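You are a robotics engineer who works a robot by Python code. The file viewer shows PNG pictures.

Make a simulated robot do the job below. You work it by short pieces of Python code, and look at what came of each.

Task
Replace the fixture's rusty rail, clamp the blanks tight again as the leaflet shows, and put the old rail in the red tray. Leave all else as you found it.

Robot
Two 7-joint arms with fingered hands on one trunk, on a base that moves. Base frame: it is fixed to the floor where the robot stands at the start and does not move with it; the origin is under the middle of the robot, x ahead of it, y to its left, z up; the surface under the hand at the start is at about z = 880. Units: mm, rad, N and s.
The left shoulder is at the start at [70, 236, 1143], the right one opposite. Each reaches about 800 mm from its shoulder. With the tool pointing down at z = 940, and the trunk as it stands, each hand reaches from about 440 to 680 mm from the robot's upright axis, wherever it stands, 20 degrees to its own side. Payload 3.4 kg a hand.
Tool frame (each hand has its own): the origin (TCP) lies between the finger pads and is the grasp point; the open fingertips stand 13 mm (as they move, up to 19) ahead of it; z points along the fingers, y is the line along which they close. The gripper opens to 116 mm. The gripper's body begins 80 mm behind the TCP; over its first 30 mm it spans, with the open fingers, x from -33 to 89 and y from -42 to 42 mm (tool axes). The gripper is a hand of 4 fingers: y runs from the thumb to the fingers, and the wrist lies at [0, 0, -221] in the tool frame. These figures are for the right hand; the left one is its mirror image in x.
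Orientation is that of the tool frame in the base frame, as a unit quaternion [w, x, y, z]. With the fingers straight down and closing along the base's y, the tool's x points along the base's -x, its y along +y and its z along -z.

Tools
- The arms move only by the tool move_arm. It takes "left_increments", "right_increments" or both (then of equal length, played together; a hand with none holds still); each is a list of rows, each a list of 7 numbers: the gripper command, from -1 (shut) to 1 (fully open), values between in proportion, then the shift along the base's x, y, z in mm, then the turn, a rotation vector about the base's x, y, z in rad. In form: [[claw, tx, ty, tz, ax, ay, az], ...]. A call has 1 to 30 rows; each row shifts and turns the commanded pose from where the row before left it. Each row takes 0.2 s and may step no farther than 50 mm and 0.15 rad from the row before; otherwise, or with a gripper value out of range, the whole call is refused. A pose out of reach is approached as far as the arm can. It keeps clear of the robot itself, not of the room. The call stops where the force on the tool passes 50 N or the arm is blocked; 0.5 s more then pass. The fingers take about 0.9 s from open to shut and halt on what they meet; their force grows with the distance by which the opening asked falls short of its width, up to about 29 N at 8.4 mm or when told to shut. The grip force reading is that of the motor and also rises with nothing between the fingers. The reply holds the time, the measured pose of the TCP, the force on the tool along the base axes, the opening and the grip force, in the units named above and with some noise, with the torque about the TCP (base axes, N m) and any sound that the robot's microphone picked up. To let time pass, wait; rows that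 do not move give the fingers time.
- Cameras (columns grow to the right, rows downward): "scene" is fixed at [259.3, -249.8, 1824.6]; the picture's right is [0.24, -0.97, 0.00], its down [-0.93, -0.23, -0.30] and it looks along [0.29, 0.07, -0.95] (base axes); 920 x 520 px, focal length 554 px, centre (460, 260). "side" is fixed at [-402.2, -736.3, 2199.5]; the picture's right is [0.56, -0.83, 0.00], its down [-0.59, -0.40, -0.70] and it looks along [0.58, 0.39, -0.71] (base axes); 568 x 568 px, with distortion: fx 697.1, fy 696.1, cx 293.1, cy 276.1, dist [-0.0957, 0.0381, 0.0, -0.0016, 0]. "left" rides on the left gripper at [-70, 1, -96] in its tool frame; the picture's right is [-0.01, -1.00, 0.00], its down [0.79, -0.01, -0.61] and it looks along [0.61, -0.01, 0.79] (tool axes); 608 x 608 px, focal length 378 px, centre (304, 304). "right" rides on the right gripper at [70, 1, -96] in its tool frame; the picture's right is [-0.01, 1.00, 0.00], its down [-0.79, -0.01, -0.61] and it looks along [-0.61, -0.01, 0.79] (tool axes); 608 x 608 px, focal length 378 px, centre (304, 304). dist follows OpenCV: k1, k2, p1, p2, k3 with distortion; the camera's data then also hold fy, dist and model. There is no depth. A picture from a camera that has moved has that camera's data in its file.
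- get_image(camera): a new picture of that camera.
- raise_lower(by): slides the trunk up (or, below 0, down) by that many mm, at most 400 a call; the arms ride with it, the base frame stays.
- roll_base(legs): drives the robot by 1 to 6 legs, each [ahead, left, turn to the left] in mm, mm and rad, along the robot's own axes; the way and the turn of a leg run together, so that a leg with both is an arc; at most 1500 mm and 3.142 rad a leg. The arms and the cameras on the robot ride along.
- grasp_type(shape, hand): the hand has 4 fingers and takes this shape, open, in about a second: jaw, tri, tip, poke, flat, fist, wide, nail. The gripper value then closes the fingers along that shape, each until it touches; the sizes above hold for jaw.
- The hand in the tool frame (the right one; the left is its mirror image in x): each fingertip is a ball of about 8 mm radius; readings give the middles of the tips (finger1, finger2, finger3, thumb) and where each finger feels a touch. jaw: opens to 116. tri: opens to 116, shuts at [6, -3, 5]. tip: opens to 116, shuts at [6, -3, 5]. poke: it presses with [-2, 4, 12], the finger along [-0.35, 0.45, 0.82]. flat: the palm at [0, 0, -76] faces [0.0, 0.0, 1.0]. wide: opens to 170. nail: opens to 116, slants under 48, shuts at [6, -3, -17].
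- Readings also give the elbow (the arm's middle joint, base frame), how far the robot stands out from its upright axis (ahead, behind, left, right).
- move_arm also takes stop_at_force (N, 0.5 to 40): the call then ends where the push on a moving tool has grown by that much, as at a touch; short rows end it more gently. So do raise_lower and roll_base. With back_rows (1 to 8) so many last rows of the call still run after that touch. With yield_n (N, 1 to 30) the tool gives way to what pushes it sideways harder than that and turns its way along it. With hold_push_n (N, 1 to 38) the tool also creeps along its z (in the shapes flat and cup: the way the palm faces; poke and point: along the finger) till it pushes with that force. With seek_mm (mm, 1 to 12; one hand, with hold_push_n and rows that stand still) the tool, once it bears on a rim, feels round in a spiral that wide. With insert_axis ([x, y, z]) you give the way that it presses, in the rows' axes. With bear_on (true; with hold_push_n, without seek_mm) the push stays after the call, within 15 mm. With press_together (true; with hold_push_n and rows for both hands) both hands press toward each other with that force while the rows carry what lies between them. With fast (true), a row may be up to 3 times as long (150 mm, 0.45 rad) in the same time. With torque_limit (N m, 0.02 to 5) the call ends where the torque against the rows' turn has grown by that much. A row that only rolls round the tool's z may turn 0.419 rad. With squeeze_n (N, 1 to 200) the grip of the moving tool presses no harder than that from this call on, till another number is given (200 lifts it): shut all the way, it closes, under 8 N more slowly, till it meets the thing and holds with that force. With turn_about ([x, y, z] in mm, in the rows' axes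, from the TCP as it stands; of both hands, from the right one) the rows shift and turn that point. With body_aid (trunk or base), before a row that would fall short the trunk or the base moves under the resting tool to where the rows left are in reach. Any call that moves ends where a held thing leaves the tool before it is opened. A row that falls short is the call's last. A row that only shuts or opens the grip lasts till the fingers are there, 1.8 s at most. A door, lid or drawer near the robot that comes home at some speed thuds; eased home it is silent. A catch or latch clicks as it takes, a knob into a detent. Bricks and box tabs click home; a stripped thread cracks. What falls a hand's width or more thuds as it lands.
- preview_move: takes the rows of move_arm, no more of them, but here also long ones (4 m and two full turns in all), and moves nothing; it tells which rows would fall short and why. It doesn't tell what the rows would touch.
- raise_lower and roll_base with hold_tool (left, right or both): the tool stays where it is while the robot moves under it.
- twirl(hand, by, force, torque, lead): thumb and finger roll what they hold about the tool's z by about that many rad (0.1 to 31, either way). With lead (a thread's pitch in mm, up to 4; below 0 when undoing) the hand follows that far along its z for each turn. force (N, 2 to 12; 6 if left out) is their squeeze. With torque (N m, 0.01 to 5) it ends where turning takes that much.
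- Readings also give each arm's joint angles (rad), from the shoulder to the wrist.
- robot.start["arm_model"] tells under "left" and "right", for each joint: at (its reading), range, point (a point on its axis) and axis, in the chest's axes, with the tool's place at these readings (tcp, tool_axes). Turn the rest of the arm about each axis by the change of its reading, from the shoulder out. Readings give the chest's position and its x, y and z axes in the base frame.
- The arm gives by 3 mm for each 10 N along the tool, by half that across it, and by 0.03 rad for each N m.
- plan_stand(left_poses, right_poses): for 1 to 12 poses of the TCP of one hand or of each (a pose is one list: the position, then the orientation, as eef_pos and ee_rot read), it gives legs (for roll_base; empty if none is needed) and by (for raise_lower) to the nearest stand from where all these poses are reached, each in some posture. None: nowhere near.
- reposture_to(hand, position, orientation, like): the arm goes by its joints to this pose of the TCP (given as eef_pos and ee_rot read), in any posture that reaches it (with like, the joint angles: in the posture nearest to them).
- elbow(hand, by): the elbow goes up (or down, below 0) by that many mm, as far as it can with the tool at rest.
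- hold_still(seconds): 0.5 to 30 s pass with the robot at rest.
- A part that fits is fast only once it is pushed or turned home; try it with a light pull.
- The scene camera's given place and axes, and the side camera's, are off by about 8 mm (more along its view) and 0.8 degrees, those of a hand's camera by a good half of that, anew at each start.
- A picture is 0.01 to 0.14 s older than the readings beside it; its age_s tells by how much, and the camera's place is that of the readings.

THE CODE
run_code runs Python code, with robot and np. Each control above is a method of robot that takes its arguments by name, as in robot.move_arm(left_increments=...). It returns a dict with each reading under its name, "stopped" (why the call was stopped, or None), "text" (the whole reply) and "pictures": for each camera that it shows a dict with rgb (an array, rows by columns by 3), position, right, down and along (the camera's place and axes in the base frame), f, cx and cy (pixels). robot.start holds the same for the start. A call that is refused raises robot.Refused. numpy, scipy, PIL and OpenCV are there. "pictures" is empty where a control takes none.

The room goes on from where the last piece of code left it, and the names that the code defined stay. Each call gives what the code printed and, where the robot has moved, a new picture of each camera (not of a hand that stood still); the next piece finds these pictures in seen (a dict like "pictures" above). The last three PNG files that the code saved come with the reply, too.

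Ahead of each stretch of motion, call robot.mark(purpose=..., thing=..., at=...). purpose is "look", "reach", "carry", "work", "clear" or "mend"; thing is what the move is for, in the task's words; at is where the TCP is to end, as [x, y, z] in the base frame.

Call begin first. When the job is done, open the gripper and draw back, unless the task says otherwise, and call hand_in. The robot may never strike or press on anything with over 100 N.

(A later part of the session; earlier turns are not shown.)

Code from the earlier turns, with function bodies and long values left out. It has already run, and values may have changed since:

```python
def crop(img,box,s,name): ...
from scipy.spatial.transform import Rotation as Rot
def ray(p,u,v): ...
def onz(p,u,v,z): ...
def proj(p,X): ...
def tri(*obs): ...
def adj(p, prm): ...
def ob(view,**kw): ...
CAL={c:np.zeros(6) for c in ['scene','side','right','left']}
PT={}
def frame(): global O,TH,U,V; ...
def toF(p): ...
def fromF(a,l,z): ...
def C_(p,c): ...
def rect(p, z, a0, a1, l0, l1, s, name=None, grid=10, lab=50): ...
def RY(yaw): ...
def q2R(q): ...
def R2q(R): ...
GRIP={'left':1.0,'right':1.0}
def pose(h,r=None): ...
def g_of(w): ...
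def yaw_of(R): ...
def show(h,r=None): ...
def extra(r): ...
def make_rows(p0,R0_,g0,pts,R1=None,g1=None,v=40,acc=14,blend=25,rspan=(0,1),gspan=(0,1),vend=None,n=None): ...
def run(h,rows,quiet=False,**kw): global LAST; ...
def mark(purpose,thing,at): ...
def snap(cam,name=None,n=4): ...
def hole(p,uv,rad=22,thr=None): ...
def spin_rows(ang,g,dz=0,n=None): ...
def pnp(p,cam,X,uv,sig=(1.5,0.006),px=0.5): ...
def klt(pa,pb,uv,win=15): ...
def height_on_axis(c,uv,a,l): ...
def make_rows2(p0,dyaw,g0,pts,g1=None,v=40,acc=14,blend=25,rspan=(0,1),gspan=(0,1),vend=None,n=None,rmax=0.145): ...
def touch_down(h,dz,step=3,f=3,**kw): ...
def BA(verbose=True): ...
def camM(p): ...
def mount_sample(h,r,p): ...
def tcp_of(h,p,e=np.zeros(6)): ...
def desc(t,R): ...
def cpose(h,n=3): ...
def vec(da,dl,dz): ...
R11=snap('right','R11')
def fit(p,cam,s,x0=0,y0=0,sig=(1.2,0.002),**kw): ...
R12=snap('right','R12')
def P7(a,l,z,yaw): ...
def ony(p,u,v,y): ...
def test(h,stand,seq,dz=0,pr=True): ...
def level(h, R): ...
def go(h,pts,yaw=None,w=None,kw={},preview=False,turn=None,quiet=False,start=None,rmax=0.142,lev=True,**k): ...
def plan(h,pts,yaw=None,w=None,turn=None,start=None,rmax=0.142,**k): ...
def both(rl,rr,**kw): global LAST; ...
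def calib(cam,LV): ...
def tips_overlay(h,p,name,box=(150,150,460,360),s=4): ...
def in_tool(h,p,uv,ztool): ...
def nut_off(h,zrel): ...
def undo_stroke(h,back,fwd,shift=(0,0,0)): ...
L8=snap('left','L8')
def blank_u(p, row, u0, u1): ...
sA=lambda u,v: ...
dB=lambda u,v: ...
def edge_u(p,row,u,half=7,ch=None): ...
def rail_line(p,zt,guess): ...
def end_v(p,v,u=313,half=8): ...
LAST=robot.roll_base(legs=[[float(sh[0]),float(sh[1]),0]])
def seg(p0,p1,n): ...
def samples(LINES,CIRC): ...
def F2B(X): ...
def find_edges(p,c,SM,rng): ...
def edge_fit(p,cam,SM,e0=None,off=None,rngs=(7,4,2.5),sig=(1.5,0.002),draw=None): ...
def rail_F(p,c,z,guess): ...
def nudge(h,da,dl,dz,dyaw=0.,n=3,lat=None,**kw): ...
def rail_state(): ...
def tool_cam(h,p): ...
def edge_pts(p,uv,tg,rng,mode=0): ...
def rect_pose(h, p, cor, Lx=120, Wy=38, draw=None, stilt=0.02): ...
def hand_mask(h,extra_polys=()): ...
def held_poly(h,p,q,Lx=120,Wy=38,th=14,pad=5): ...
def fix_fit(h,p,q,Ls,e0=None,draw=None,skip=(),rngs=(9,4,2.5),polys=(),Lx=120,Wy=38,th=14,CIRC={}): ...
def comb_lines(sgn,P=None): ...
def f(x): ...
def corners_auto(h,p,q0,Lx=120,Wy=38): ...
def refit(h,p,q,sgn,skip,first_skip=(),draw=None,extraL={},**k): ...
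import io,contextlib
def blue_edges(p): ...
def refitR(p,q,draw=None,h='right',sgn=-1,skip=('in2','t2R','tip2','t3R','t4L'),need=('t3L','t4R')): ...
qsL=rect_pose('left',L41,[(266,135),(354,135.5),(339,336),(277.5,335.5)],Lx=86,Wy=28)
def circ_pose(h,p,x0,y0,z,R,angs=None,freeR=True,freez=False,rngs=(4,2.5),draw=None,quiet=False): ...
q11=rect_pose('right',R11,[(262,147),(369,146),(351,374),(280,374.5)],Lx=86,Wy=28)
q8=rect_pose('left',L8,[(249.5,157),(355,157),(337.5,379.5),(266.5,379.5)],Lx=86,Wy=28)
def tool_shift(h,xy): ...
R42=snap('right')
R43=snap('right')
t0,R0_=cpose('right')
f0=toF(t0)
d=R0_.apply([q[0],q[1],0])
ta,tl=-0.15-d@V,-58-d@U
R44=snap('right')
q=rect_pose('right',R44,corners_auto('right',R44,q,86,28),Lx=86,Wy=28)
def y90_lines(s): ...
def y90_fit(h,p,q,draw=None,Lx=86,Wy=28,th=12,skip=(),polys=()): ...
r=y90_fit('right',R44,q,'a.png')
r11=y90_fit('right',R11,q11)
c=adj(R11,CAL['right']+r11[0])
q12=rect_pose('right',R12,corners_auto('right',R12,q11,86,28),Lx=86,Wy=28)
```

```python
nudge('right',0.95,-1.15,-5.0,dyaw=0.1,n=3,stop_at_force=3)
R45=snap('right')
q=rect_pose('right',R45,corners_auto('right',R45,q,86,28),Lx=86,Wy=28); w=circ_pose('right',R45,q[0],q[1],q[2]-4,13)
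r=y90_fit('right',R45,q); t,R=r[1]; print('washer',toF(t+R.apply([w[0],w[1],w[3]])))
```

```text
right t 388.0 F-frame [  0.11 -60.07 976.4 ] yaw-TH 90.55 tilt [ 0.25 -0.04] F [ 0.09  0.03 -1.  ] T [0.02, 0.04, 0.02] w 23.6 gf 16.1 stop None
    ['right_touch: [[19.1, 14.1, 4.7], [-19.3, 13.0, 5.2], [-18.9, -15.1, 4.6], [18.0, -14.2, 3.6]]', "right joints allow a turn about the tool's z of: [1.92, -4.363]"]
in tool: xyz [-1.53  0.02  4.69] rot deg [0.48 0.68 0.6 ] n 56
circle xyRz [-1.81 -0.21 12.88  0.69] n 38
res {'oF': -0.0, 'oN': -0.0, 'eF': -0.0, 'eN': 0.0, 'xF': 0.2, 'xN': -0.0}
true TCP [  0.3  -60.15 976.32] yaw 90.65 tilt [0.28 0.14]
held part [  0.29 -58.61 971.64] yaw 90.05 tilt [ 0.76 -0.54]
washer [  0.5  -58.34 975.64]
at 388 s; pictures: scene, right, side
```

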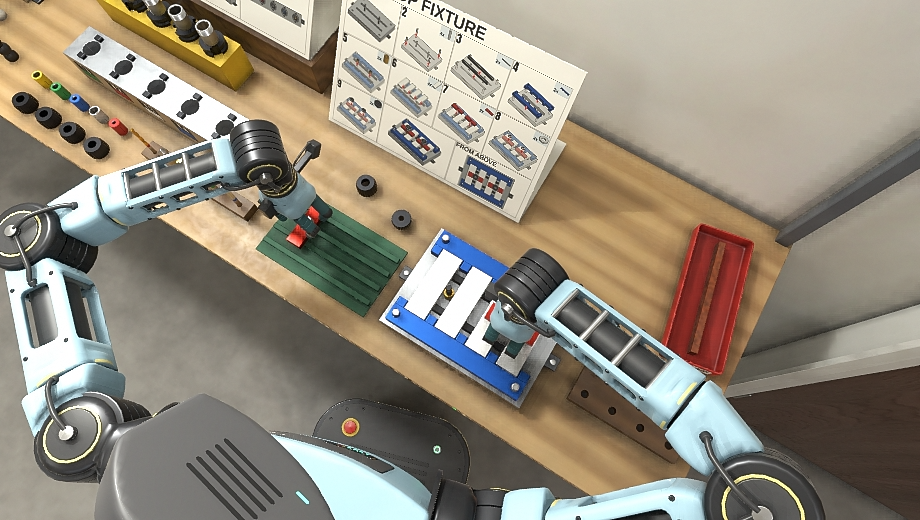

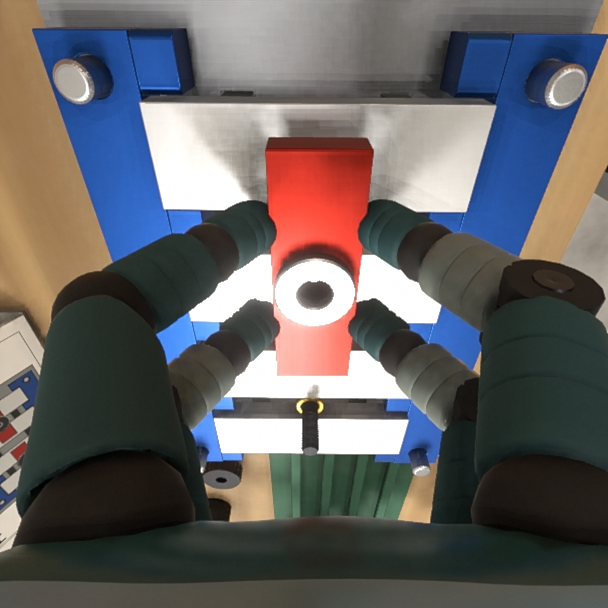

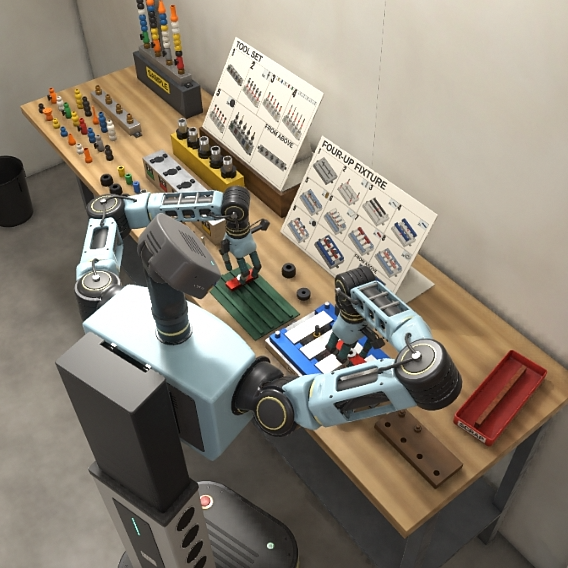

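```python
g=GRIP['right']
rows=[[g]+vec(-0.5,0.5,-0.6)+[0,0,0]]+[[g,0,0,-2.0,0,0,0]]+[[g,0,0,-3.2,0,0,0]]*4
run('right',rows,stop_at_force=3)
R46=snap('right'); crop(R46['rgb'],(230,210,400,380),5,'a.png')
q=rect_pose('right',R46,corners_auto('right',R46,q,86,28),Lx=86,Wy=28); w=circ_pose('right',R46,q[0],q[1],q[2]-4,13)
r=y90_fit('right',R46,q); t,R=r[1]; print('washer',toF(t+R.apply([w[0],w[1],w[3]])))
```

```text
right t 389.7 F-frame [ -0.56 -60.92 963.5 ] yaw-TH 90.55 tilt [ 0.25 -0.04] F [0.22 0.6  0.4 ] T [-0.01, 0.02, -0.03] w 23.7 gf 15.9 stop None
    ['right_touch: [[19.1, 14.0, 4.7], [-19.5, 13.5, 5.4], [-19.0, -15.2, 5.4], [18.2, -14.1, 4.0]]', "right joints allow a turn about the tool's z of: [1.745, -4.363]"]
in tool: xyz [-1.5  -0.01  4.66] rot deg [0.58 0.63 0.47] n 60
circle xyRz [-1.96 -0.25 12.82  0.66] n 37
res {'oF': 0.0, 'oN': 0.0, 'eF': 0.0, 'eN': 0.1, 'xF': 0.3, 'xN': 0.1}
true TCP [ -0.33 -59.93 962.26] yaw 90.63 tilt [0.21 0.14]
held part [ -0.33 -58.42 957.61] yaw 90.17 tilt [ 0.8  -0.48]
washer [ -0.1  -57.96 961.61]
at 390 s; pictures: scene, right, side, a.png
```

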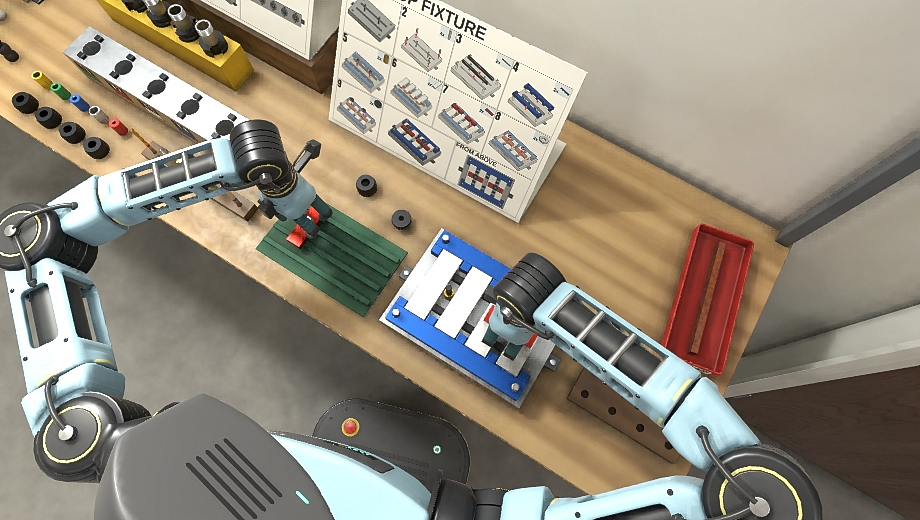

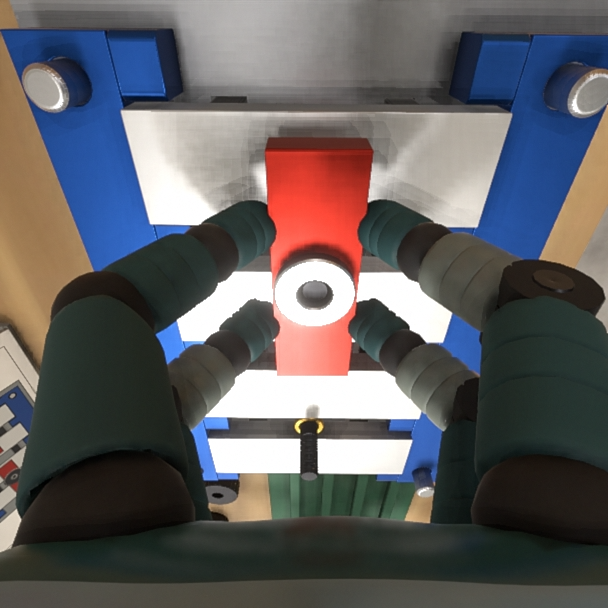

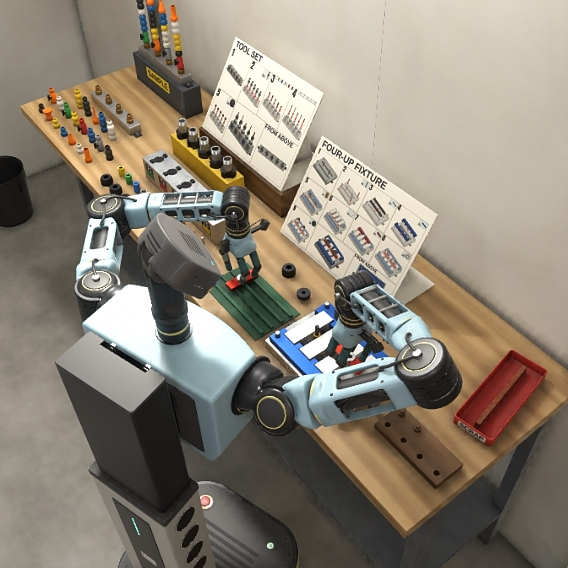

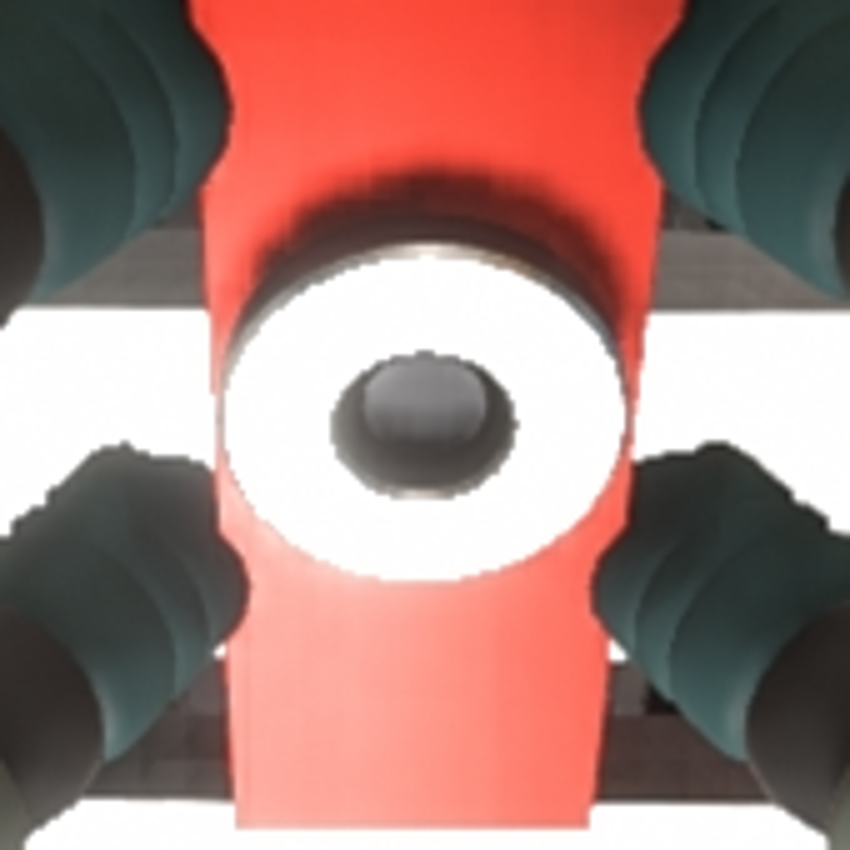

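```python
run('right',[[g]+vec(0,0.2,-2.9)+[0,0,0]]+[[g,0,0,-3.0,0,0,0]]*4,stop_at_force=4)
R47=snap('right'); crop(R47['rgb'],(230,210,400,380),5,'a.png')
q=rect_pose('right',R47,corners_auto('right',R47,q,86,28),Lx=86,Wy=28); w=circ_pose('right',R47,q[0],q[1],q[2]-4,13)
r=y90_fit('right',R47,q); t,R=r[1]; print('washer',toF(t+R.apply([w[0],w[1],w[3]])))
```

```text
right t 391.1 F-frame [  0.17 -60.9  949.7 ] yaw-TH 90.55 tilt [0.23 0.12] F [-0.25  1.08  2.1 ] T [0.07, 0.07, 0.0] w 24.0 gf 16.1 stop None
    ['right_touch: [[19.3, 14.2, 5.0], [-18.3, 13.7, 6.6], [-19.6, -14.8, 6.1], [17.9, -13.6, 4.7]]', "right joints allow a turn about the tool's z of: [1.745, -4.363]"]
in tool: xyz [-1.45 -0.05  4.31] rot deg [0.45 0.62 0.53] n 58
circle xyRz [-2.16  0.06 12.87  0.31] n 36
res {'oF': -0.0, 'oN': 0.0, 'eF': -0.0, 'eN': -0.0, 'xF': 0.1, 'xN': -0.0}
true TCP [  0.05 -59.71 947.99] yaw 90.67 tilt [0.14 0.22]
held part [  0.09 -58.25 943.69] yaw 90.14 tilt [ 0.6 -0.4]
washer [ -0.03 -57.55 947.69]
at 391 s; pictures: scene, right, side, a.png
```

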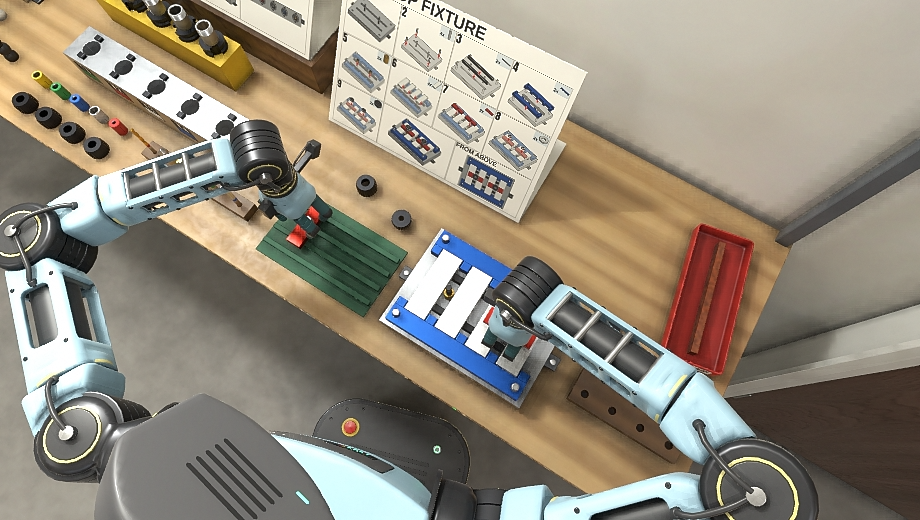

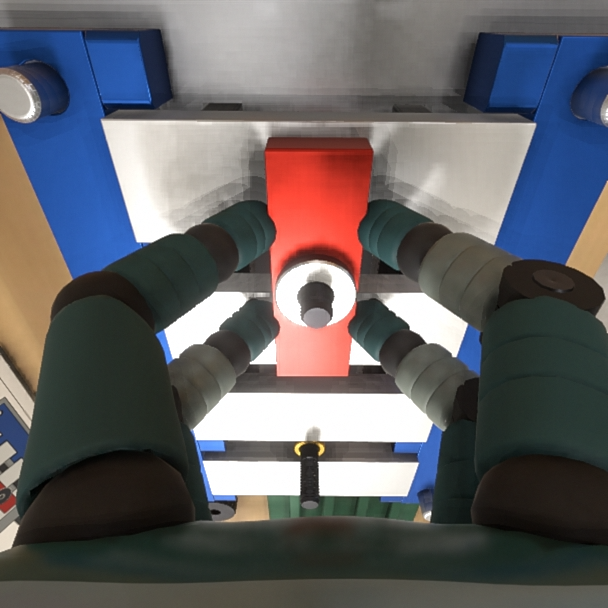

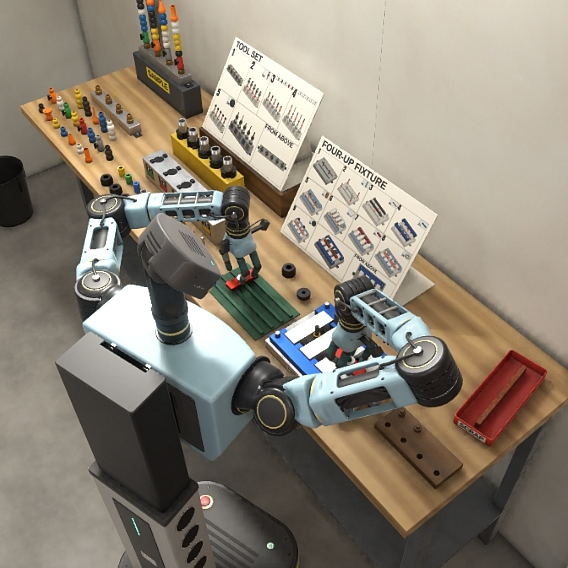

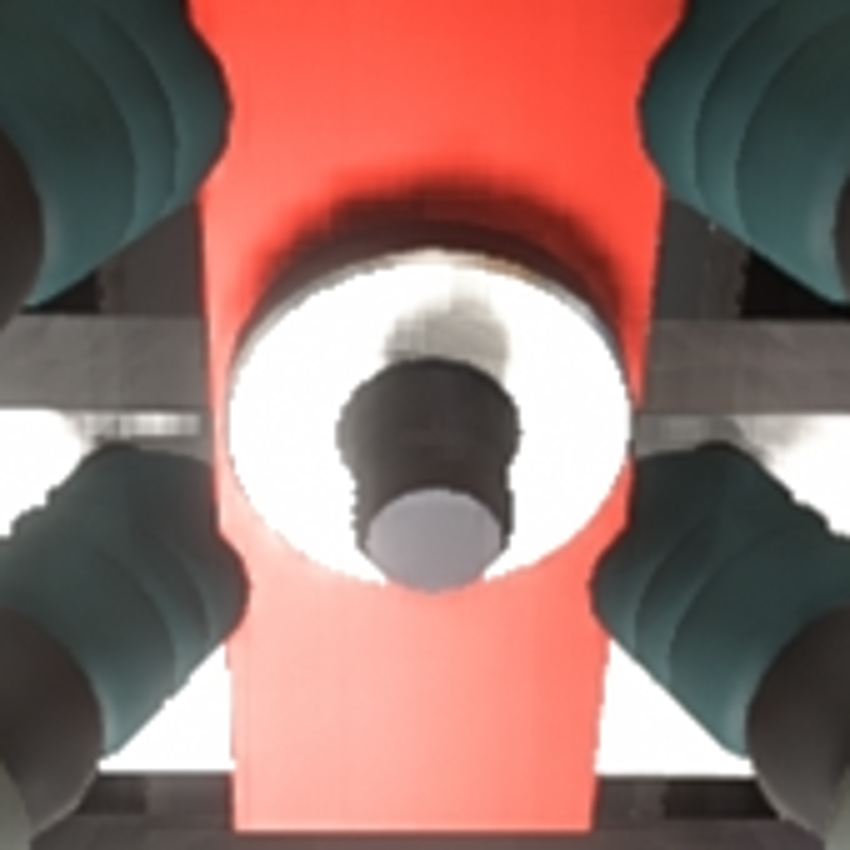

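```python
mark('clear','strap',(0,-60,985))
run('right',[[g_of(36),0,0,0.6,0,0,0]],quiet=True); print(LAST.get('right_touch'))
mark('reach','nut',(96.8,-200,893.9))
t0,R0_=cpose('right'); f0=toF(t0)
go('right',[(f0[0],f0[1],992),(96.8,-200,992),(96.8,-200,922)],yaw=np.pi,turn=np.pi/2,w=36,blend=[14,35],rspan=(0.17,0.85),vend=9,start=(t0,R0_))
R48=snap('right'); crop(R48['rgb'],(190,130,440,380),4,'a.png')
```

```text
[[18.8, 30.9, 14.6], [-18.2, 31.3, 14.6], [-18.1, -30.2, 14.5], None]
right t 393.3 F-frame [  0.23 -61.09 949.7 ] yaw-TH 90.55 tilt [0.23 0.12] F [-0.12  0.7   0.9 ] T [0.0, 0.02, 0.01] w 35.7 gf 0.2 stop stopped in row 2 (right hand): the held thing left the tool; the commanded pose is now the measured one
    ['right_touch: [[19.1, 28.7, 13.5], -, -, -]', "right joints allow a turn about the tool's z of: [1.745, -4.363]", 'stopped in row 2 (right hand): the held thing left the tool; the commanded pose is now the measured one']
   by camera: [ -0.71 -60.04 949.06] yaw 90.56 tilt [0.1  0.21]
at 393 s; pictures: scene, right, side, a.png
```

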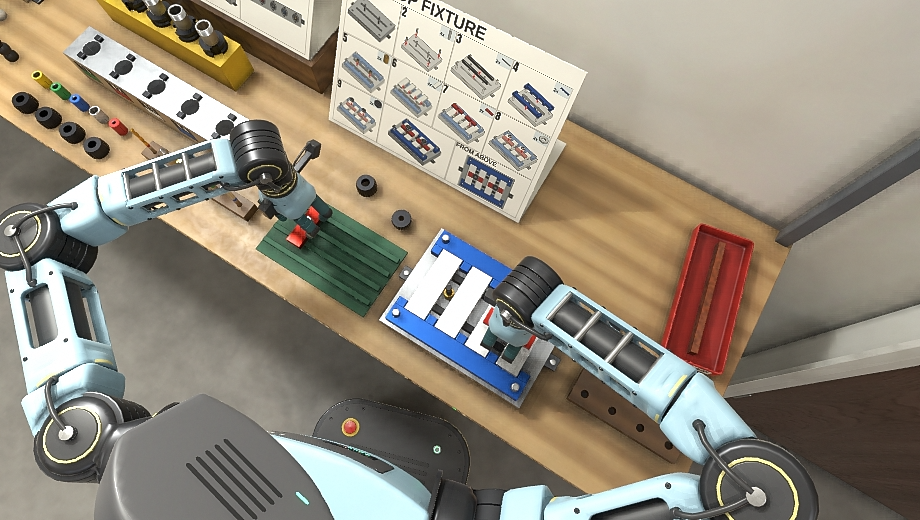

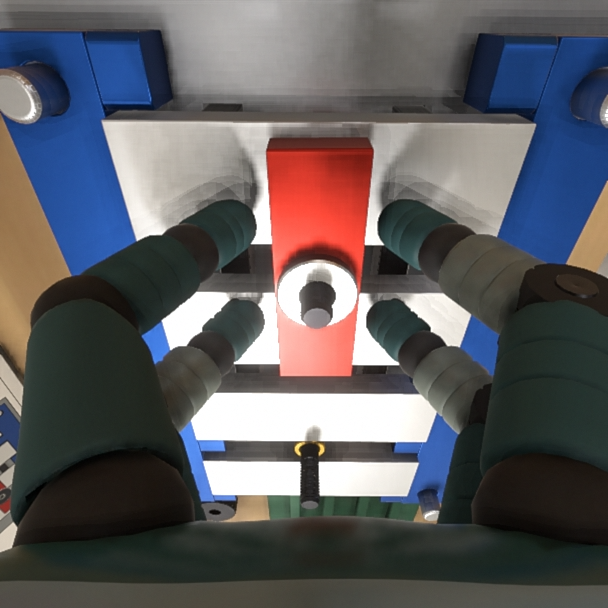

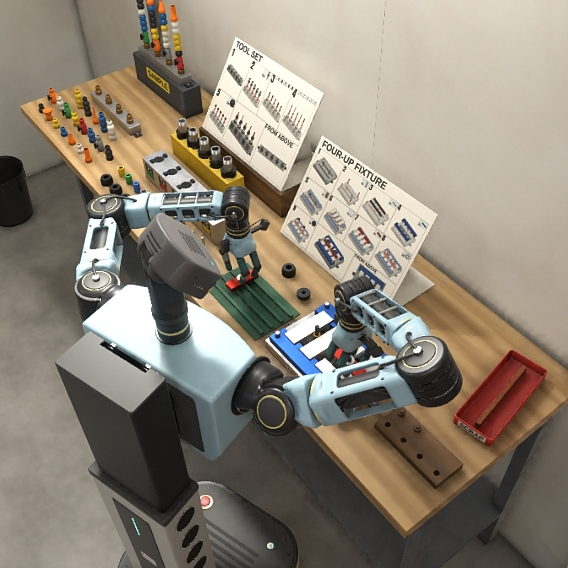

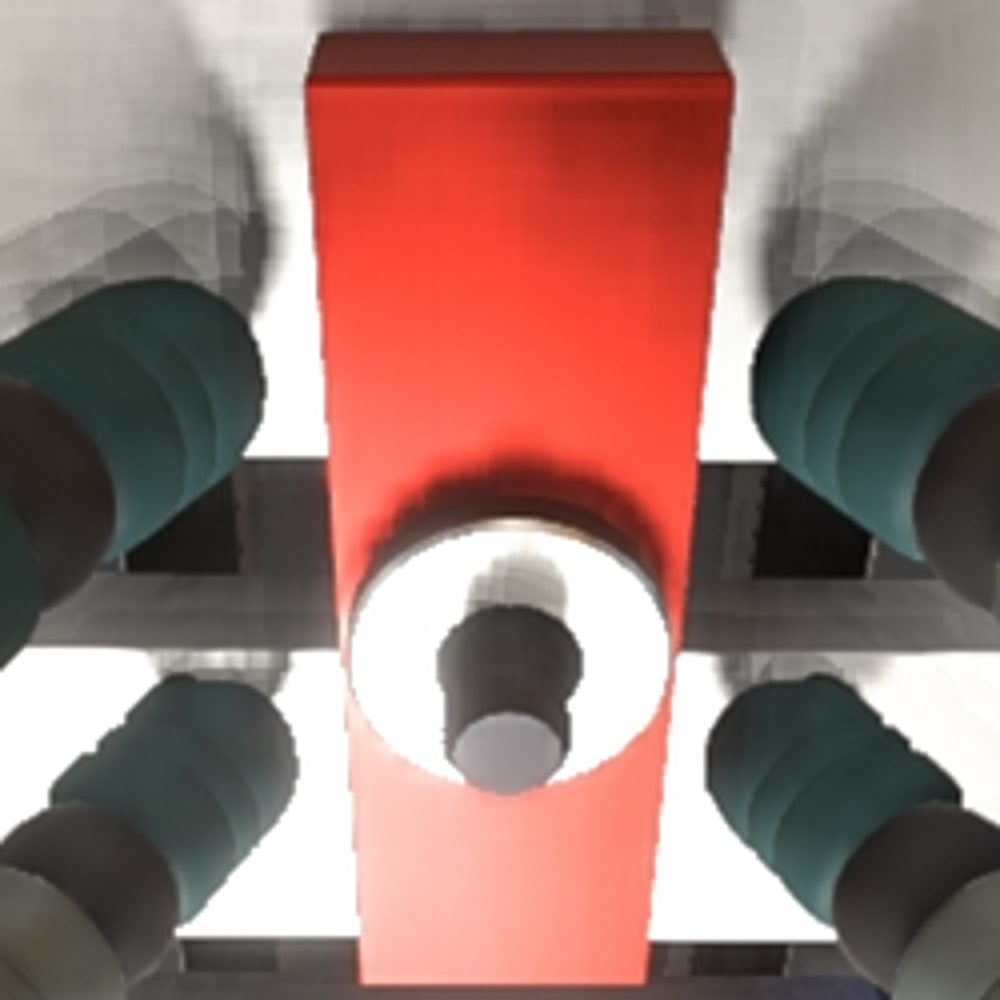

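```python
t0,R0_=cpose('right'); f0=toF(t0)
go('right',[(f0[0],f0[1],992),(96.8,-200,992),(96.8,-200,922)],yaw=np.pi,turn=np.pi/2,w=36,blend=[14,35],rspan=(0.17,0.85),vend=9,start=(t0,R0_))
R48=snap('right'); crop(R48['rgb'],(190,130,440,380),4,'a.png')
```

```text
right t 398.4 F-frame [  97.23 -198.88  920.3 ] yaw-TH 179.90 tilt [-0.26  0.19] F [ 0.6   0.09 -0.8 ] T [0.03, -0.03, 0.0] w 36.0 gf 0.1 stop None
    ["right joints allow a turn about the tool's z of: [3.665, -2.269]"]
   by camera: [  95.42 -200.14  920.16] yaw -179.97 tilt [-0.37  0.12]
at 398 s; pictures: scene, right, side, a.png
```

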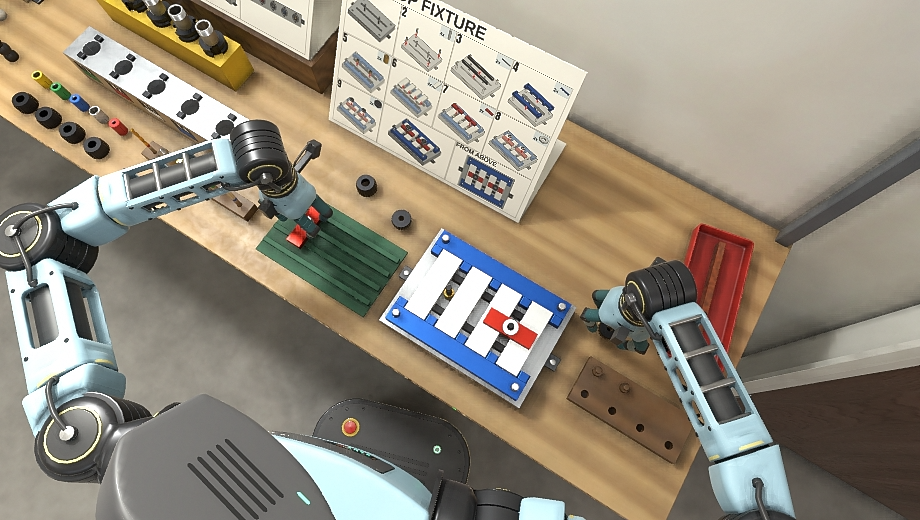

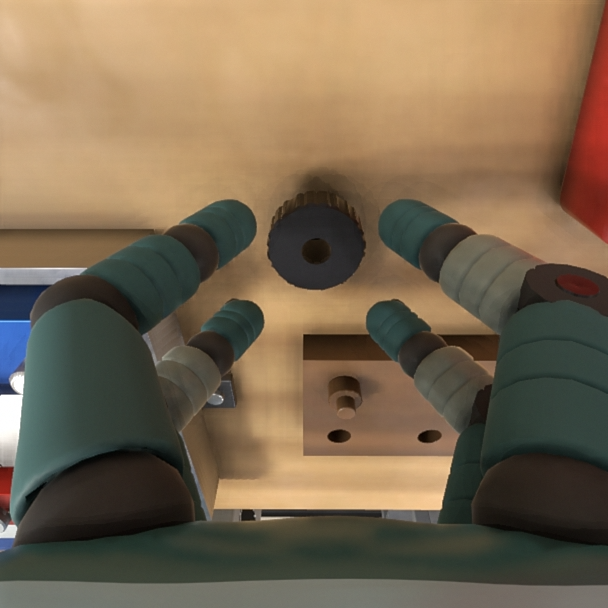

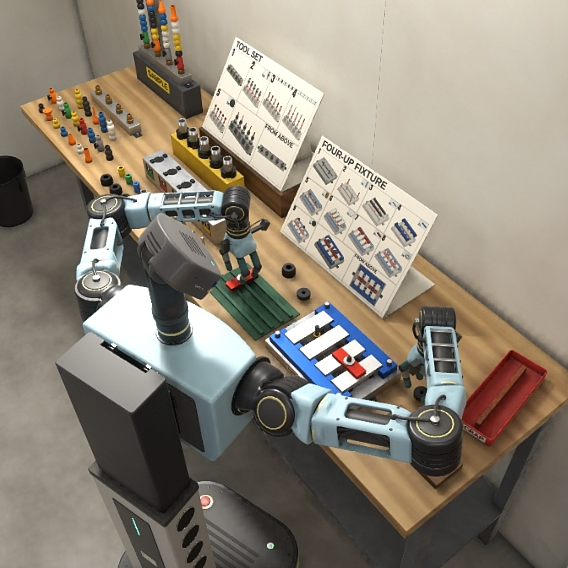

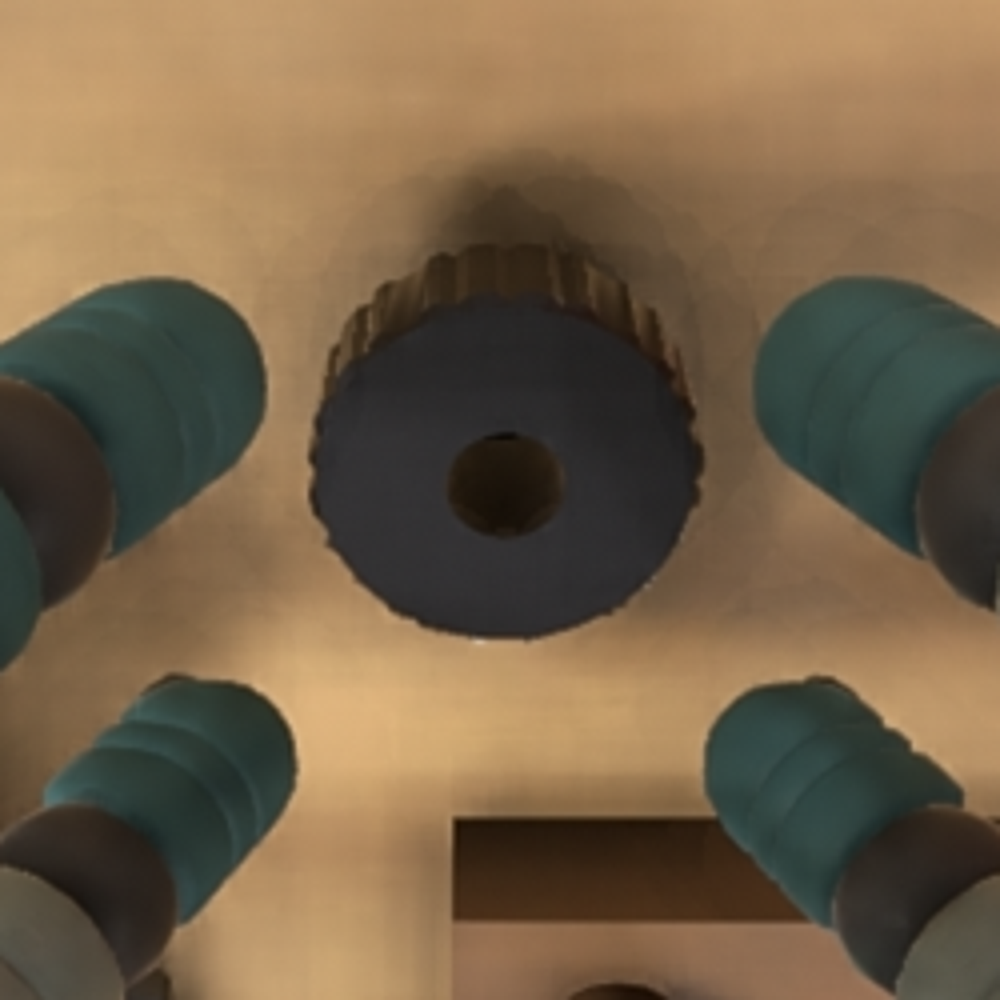

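```python
mark('reach','strap',(-20,344.4,906))
L42=snap('left'); qsL=rect_pose('left',L42,corners_auto('left',L42,qsL,86,28),Lx=86,Wy=28)
p_,R_=pose('left',LAST); d=R_.apply(qsL[:3]-[0,0.4,4.3]); print(d@V,d@U,d[2])
nudge('left',d@V,d@U,d[2],dyaw=0.5,n=5,lat=3,stop_at_force=4)
L43=snap('left'); crop(L43['rgb'],(150,100,470,420),3,'a.png')
```

```text
in tool: xyz [ 1.5  -1.97 30.08] rot deg [ 0.43 -0.57 -0.89] n 71
-1.4248502236131935 -2.1970610413528537 -25.802442355936822
left t 400.0 F-frame [-19.95 345.35 906.1 ] yaw-TH 0.49 tilt [-0.07  0.45] F [ 0.92 -0.23  0.  ] T [-0.02, -0.05, -0.02] w 43.4 gf 0.1 stop None
    ["left joints allow a turn about the tool's z of: [2.094, -3.84]"]
at 400 s; pictures: scene, left, side, a.png
```

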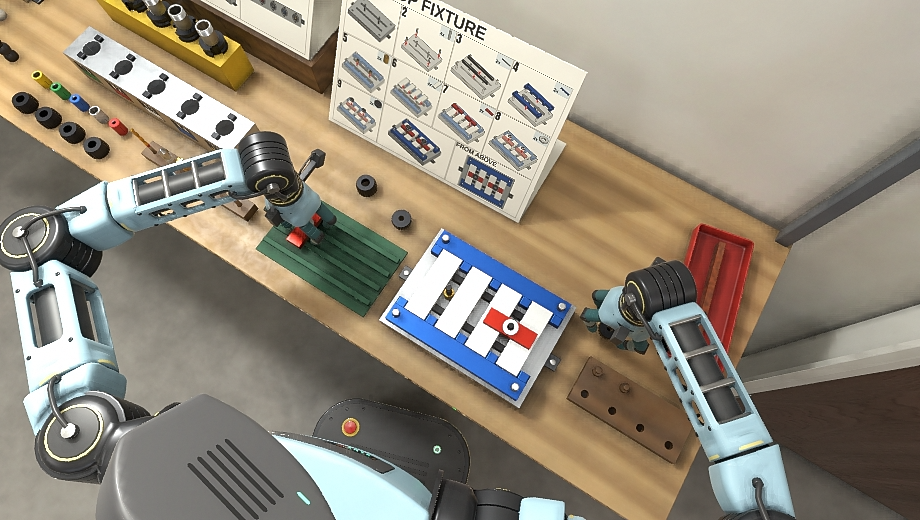

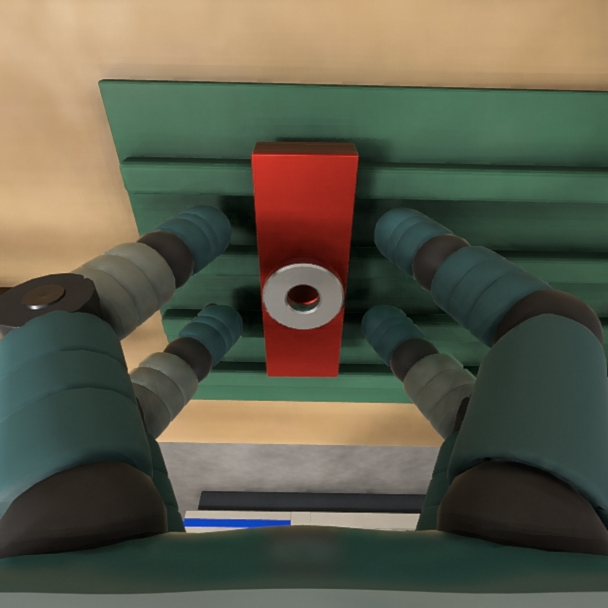

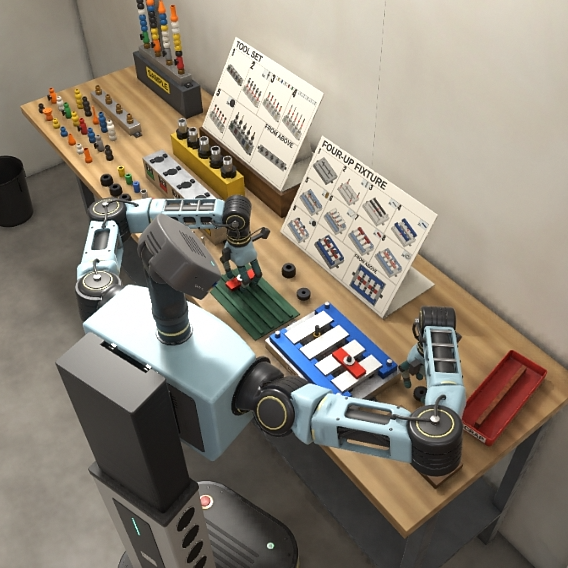

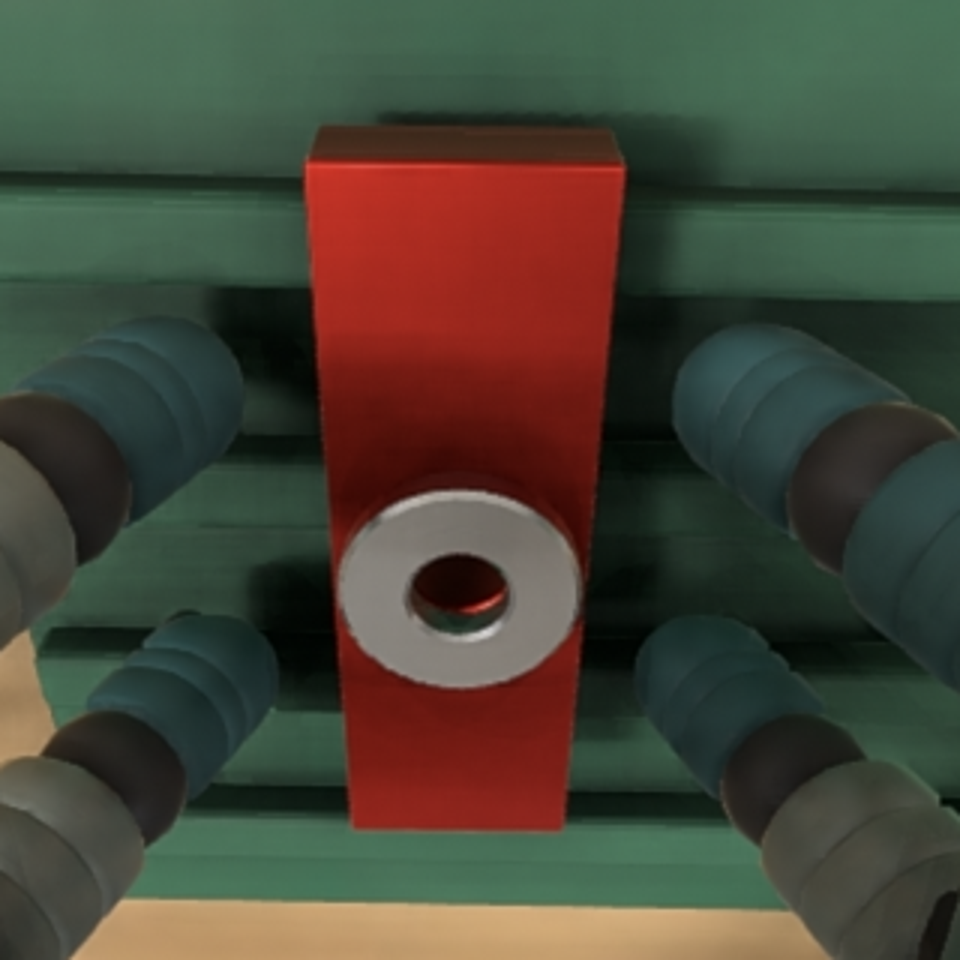

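```python
q=rect_pose('left',L43,[(251.5,153.5),(358.5,154.5),(338.5,377),(267.5,376.5)],Lx=86,Wy=28)
run('left',[[-1,0,0,0,0,0,0]],squeeze_n=16,quiet=True); show('left')
mark('carry','strap',(-0.15,58,948.5))
run('left',[[-1,0,0,1.5,0,0,0],[-1,0,0,2.5,0,0,0],[-1,0,0,3.5,0,0,0]])
L44=snap('left'); crop(L44['rgb'],(150,100,470,420),3,'a.png')
q=rect_pose('left',L44,corners_auto('left',L44,q,86,28),Lx=86,Wy=28); w=circ_pose('left',L44,q[0],q[1],q[2]-4,13); print(corners_auto('left',L44,q,86,28))
```

```text
in tool: xyz [0.04 0.31 4.41] rot deg [ 0.12 -0.96 -0.35] n 71
left t 401.5 F-frame [-19.92 345.26 905.8 ] yaw-TH 0.49 tilt [-0.07  0.45] F [-0.   -0.32  0.9 ] T [0.0, 0.02, 0.0] w 25.8 gf 15.6 stop None
left t 402.6 F-frame [-19.98 344.81 913.1 ] yaw-TH 0.49 tilt [0.06 0.36] F [-0.03  0.09 -1.3 ] T [0.02, -0.03, 0.0] w 25.2 gf 16.0 stop None
    ['left_touch: [[-18.6, 14.1, 3.9], [18.8, 14.5, 4.3], [18.3, -13.1, 4.2], [-18.5, -13.5, 4.4]]', "left joints allow a turn about the tool's z of: [2.094, -3.84]"]
in tool: xyz [0.33 0.99 4.29] rot deg [ 0.57 -0.91  0.99] n 54
circle xyRz [ 1.2   1.11 13.19  0.29] n 40
[[251.74 153.99]
 [360.08 157.91]
 [333.59 378.44]
 [263.46 376.28]]
at 403 s; pictures: scene, left, side, a.png
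```

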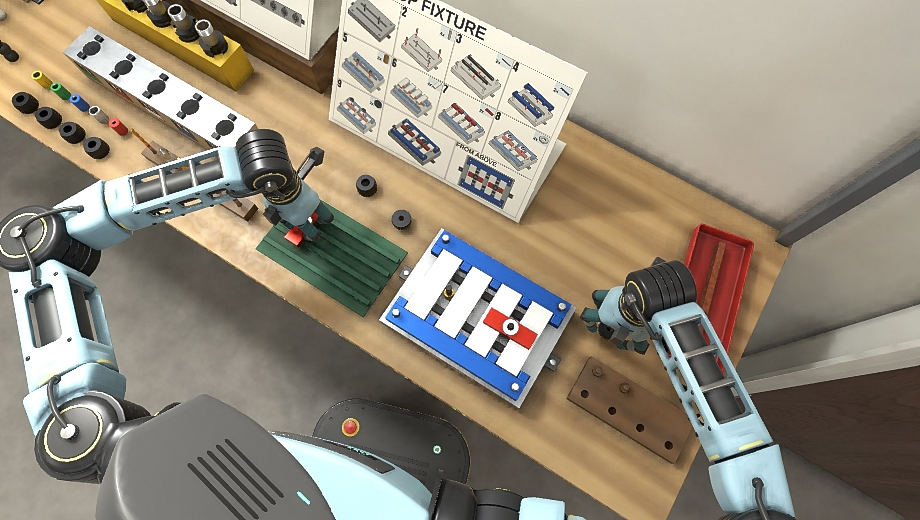

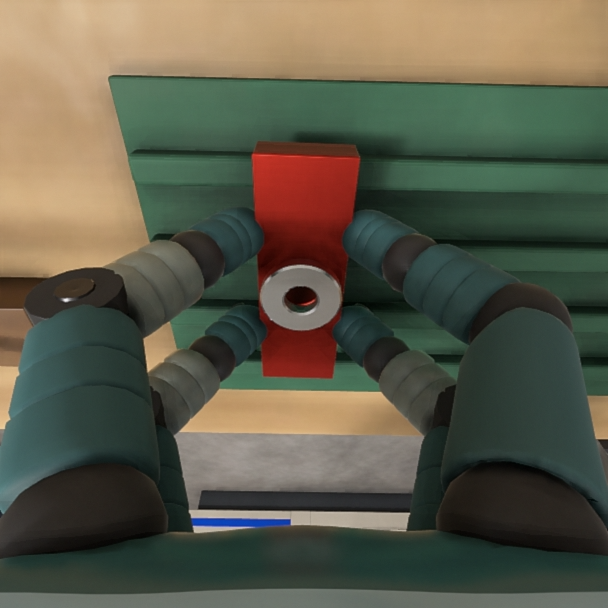

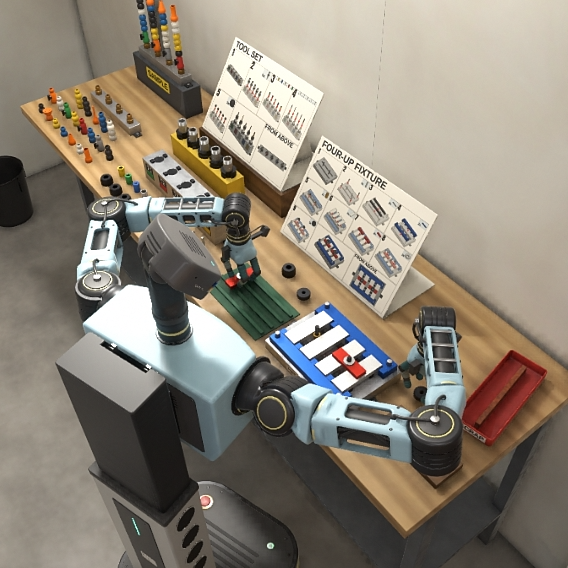

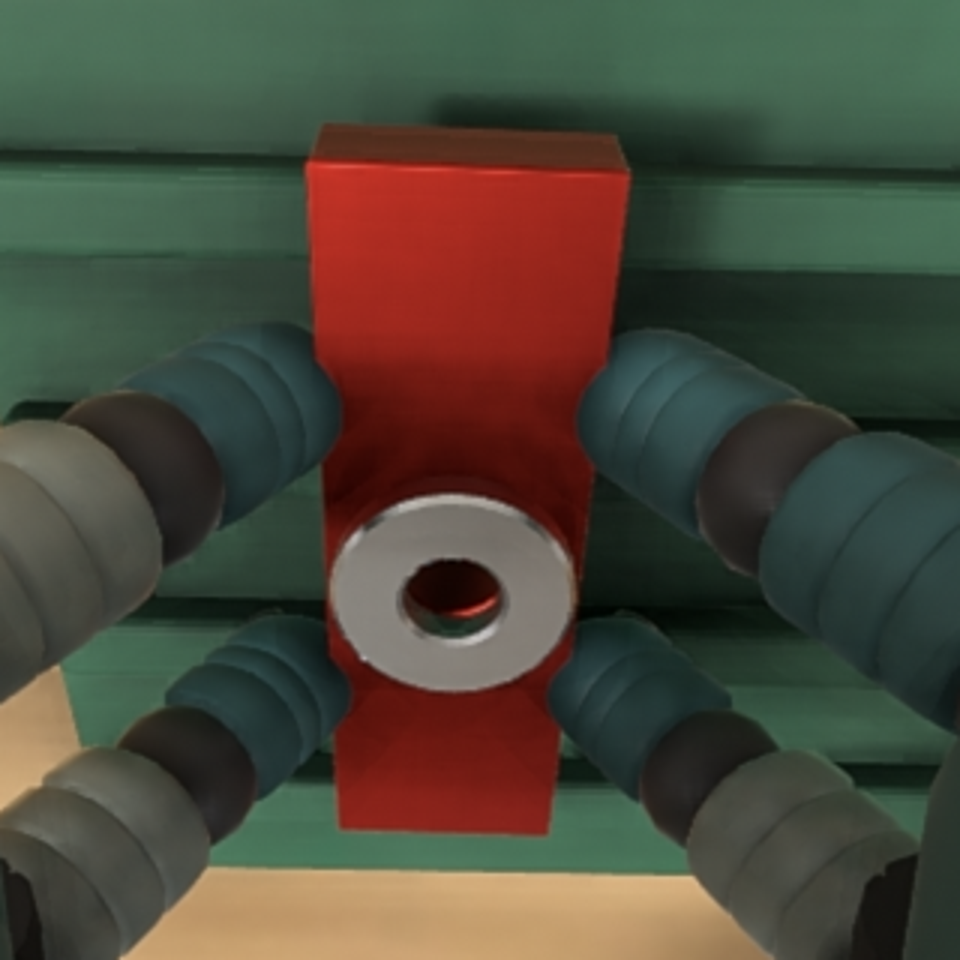

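```python
t0,R0_=cpose('left'); f0=toF(t0); yw=np.pi/2+q[5]
Rt=Rot.from_rotvec([0,0,yw-(yaw_of(R0_)-TH)])*R0_; d=Rt.apply([(q[0]+w[0])/2,(q[1]+w[1])/2,0])
ta,tl=-0.15-d@V,58-d@U
go('left',[(f0[0],f0[1],995),(ta,tl,995),(ta,tl,983)],yaw=yw,blend=[45,10],v=28,acc=7,vend=5,rspan=(0.1,0.92),start=(t0,R0_))
L45=snap('left'); crop(L45['rgb'],(0,0,608,520),2.5,'b.png')
q=rect_pose('left',L45,corners_auto('left',L45,q,86,28),Lx=86,Wy=28); w=circ_pose('left',L45,q[0]+.8,q[1],q[2]-4,13)
r=y90_fit('left',L45,q); t,R=r[1]; print('washer',toF(t+R.apply([w[0],w[1],w[3]])))
c=adj(L45,CAL['left']+r[0]); print('stud2 tip px',proj(c,fromF(-0.15,-58,959.4)[None])*2.5,'pins',proj(c,np.array([PT[k] for k in('FL','NL','NR')]))*2.5)
r8=y90_fit('left',L8,q8); c=adj(L8,CAL['left']+r8[0]); print('stud1 tip px',proj(c,fromF(-0.15,58,959.4)[None])*1.5); t,R=r8[1]; print('washer',toF(t+R.apply([1.69,.79,.75])))
```

```text
left t 407.2 F-frame [  2.01  58.66 983.6 ] yaw-TH 91.21 tilt [-0.44  0.17] F [-0.03  0.41 -1.  ] T [0.03, 0.01, 0.02] w 25.1 gf 16.2 stop None
    ['left_touch: [[-19.1, 14.2, 3.9], [19.3, 14.1, 4.0], [19.0, -14.1, 5.3], [-18.2, -14.4, 4.0]]', "left joints allow a turn about the tool's z of: [4.189, -1.745]"]
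   by camera: [  0.43  59.84 984.75] yaw 91.02 tilt [-0.32  0.2 ]
in tool: xyz [0.81 0.95 5.3 ] rot deg [-0.45 -0.63  0.53] n 52
circle xyRz [ 1.44  1.02 13.27  1.3 ] n 36
res {'oF': 0.0, 'oN': -0.1, 'eF': -0.1, 'eN': -0.2, 'xF': 0.1, 'xN': 0.4}
true TCP [  2.87  57.72 982.51] yaw 91.05 tilt [-0.56 -0.19]
held part [  1.89  56.87 977.22] yaw 90.52 tilt [-1.02  0.43]
washer [  1.87  56.26 981.22]
stud2 tip px [ 731.48 1100.35] pins [[1345.59  225.02]
 [ 159.12  178.61]
 [ 452.96 1145.13]]
res {'oF': 0.0, 'oN': -0.0, 'eF': -0.0, 'eN': -0.0, 'xF': 0.0, 'xN': 1.2}
true TCP [  1.04  58.93 947.85] yaw 90.04 tilt [-0.34  0.02]
held part [  0.11  57.46 943.11] yaw 90.54 tilt [-0.23  0.02]
stud1 tip px [450.18 484.27]
washer [  0.25  57.24 947.1 ]
at 407 s; pictures: scene, left, side, b.png
```

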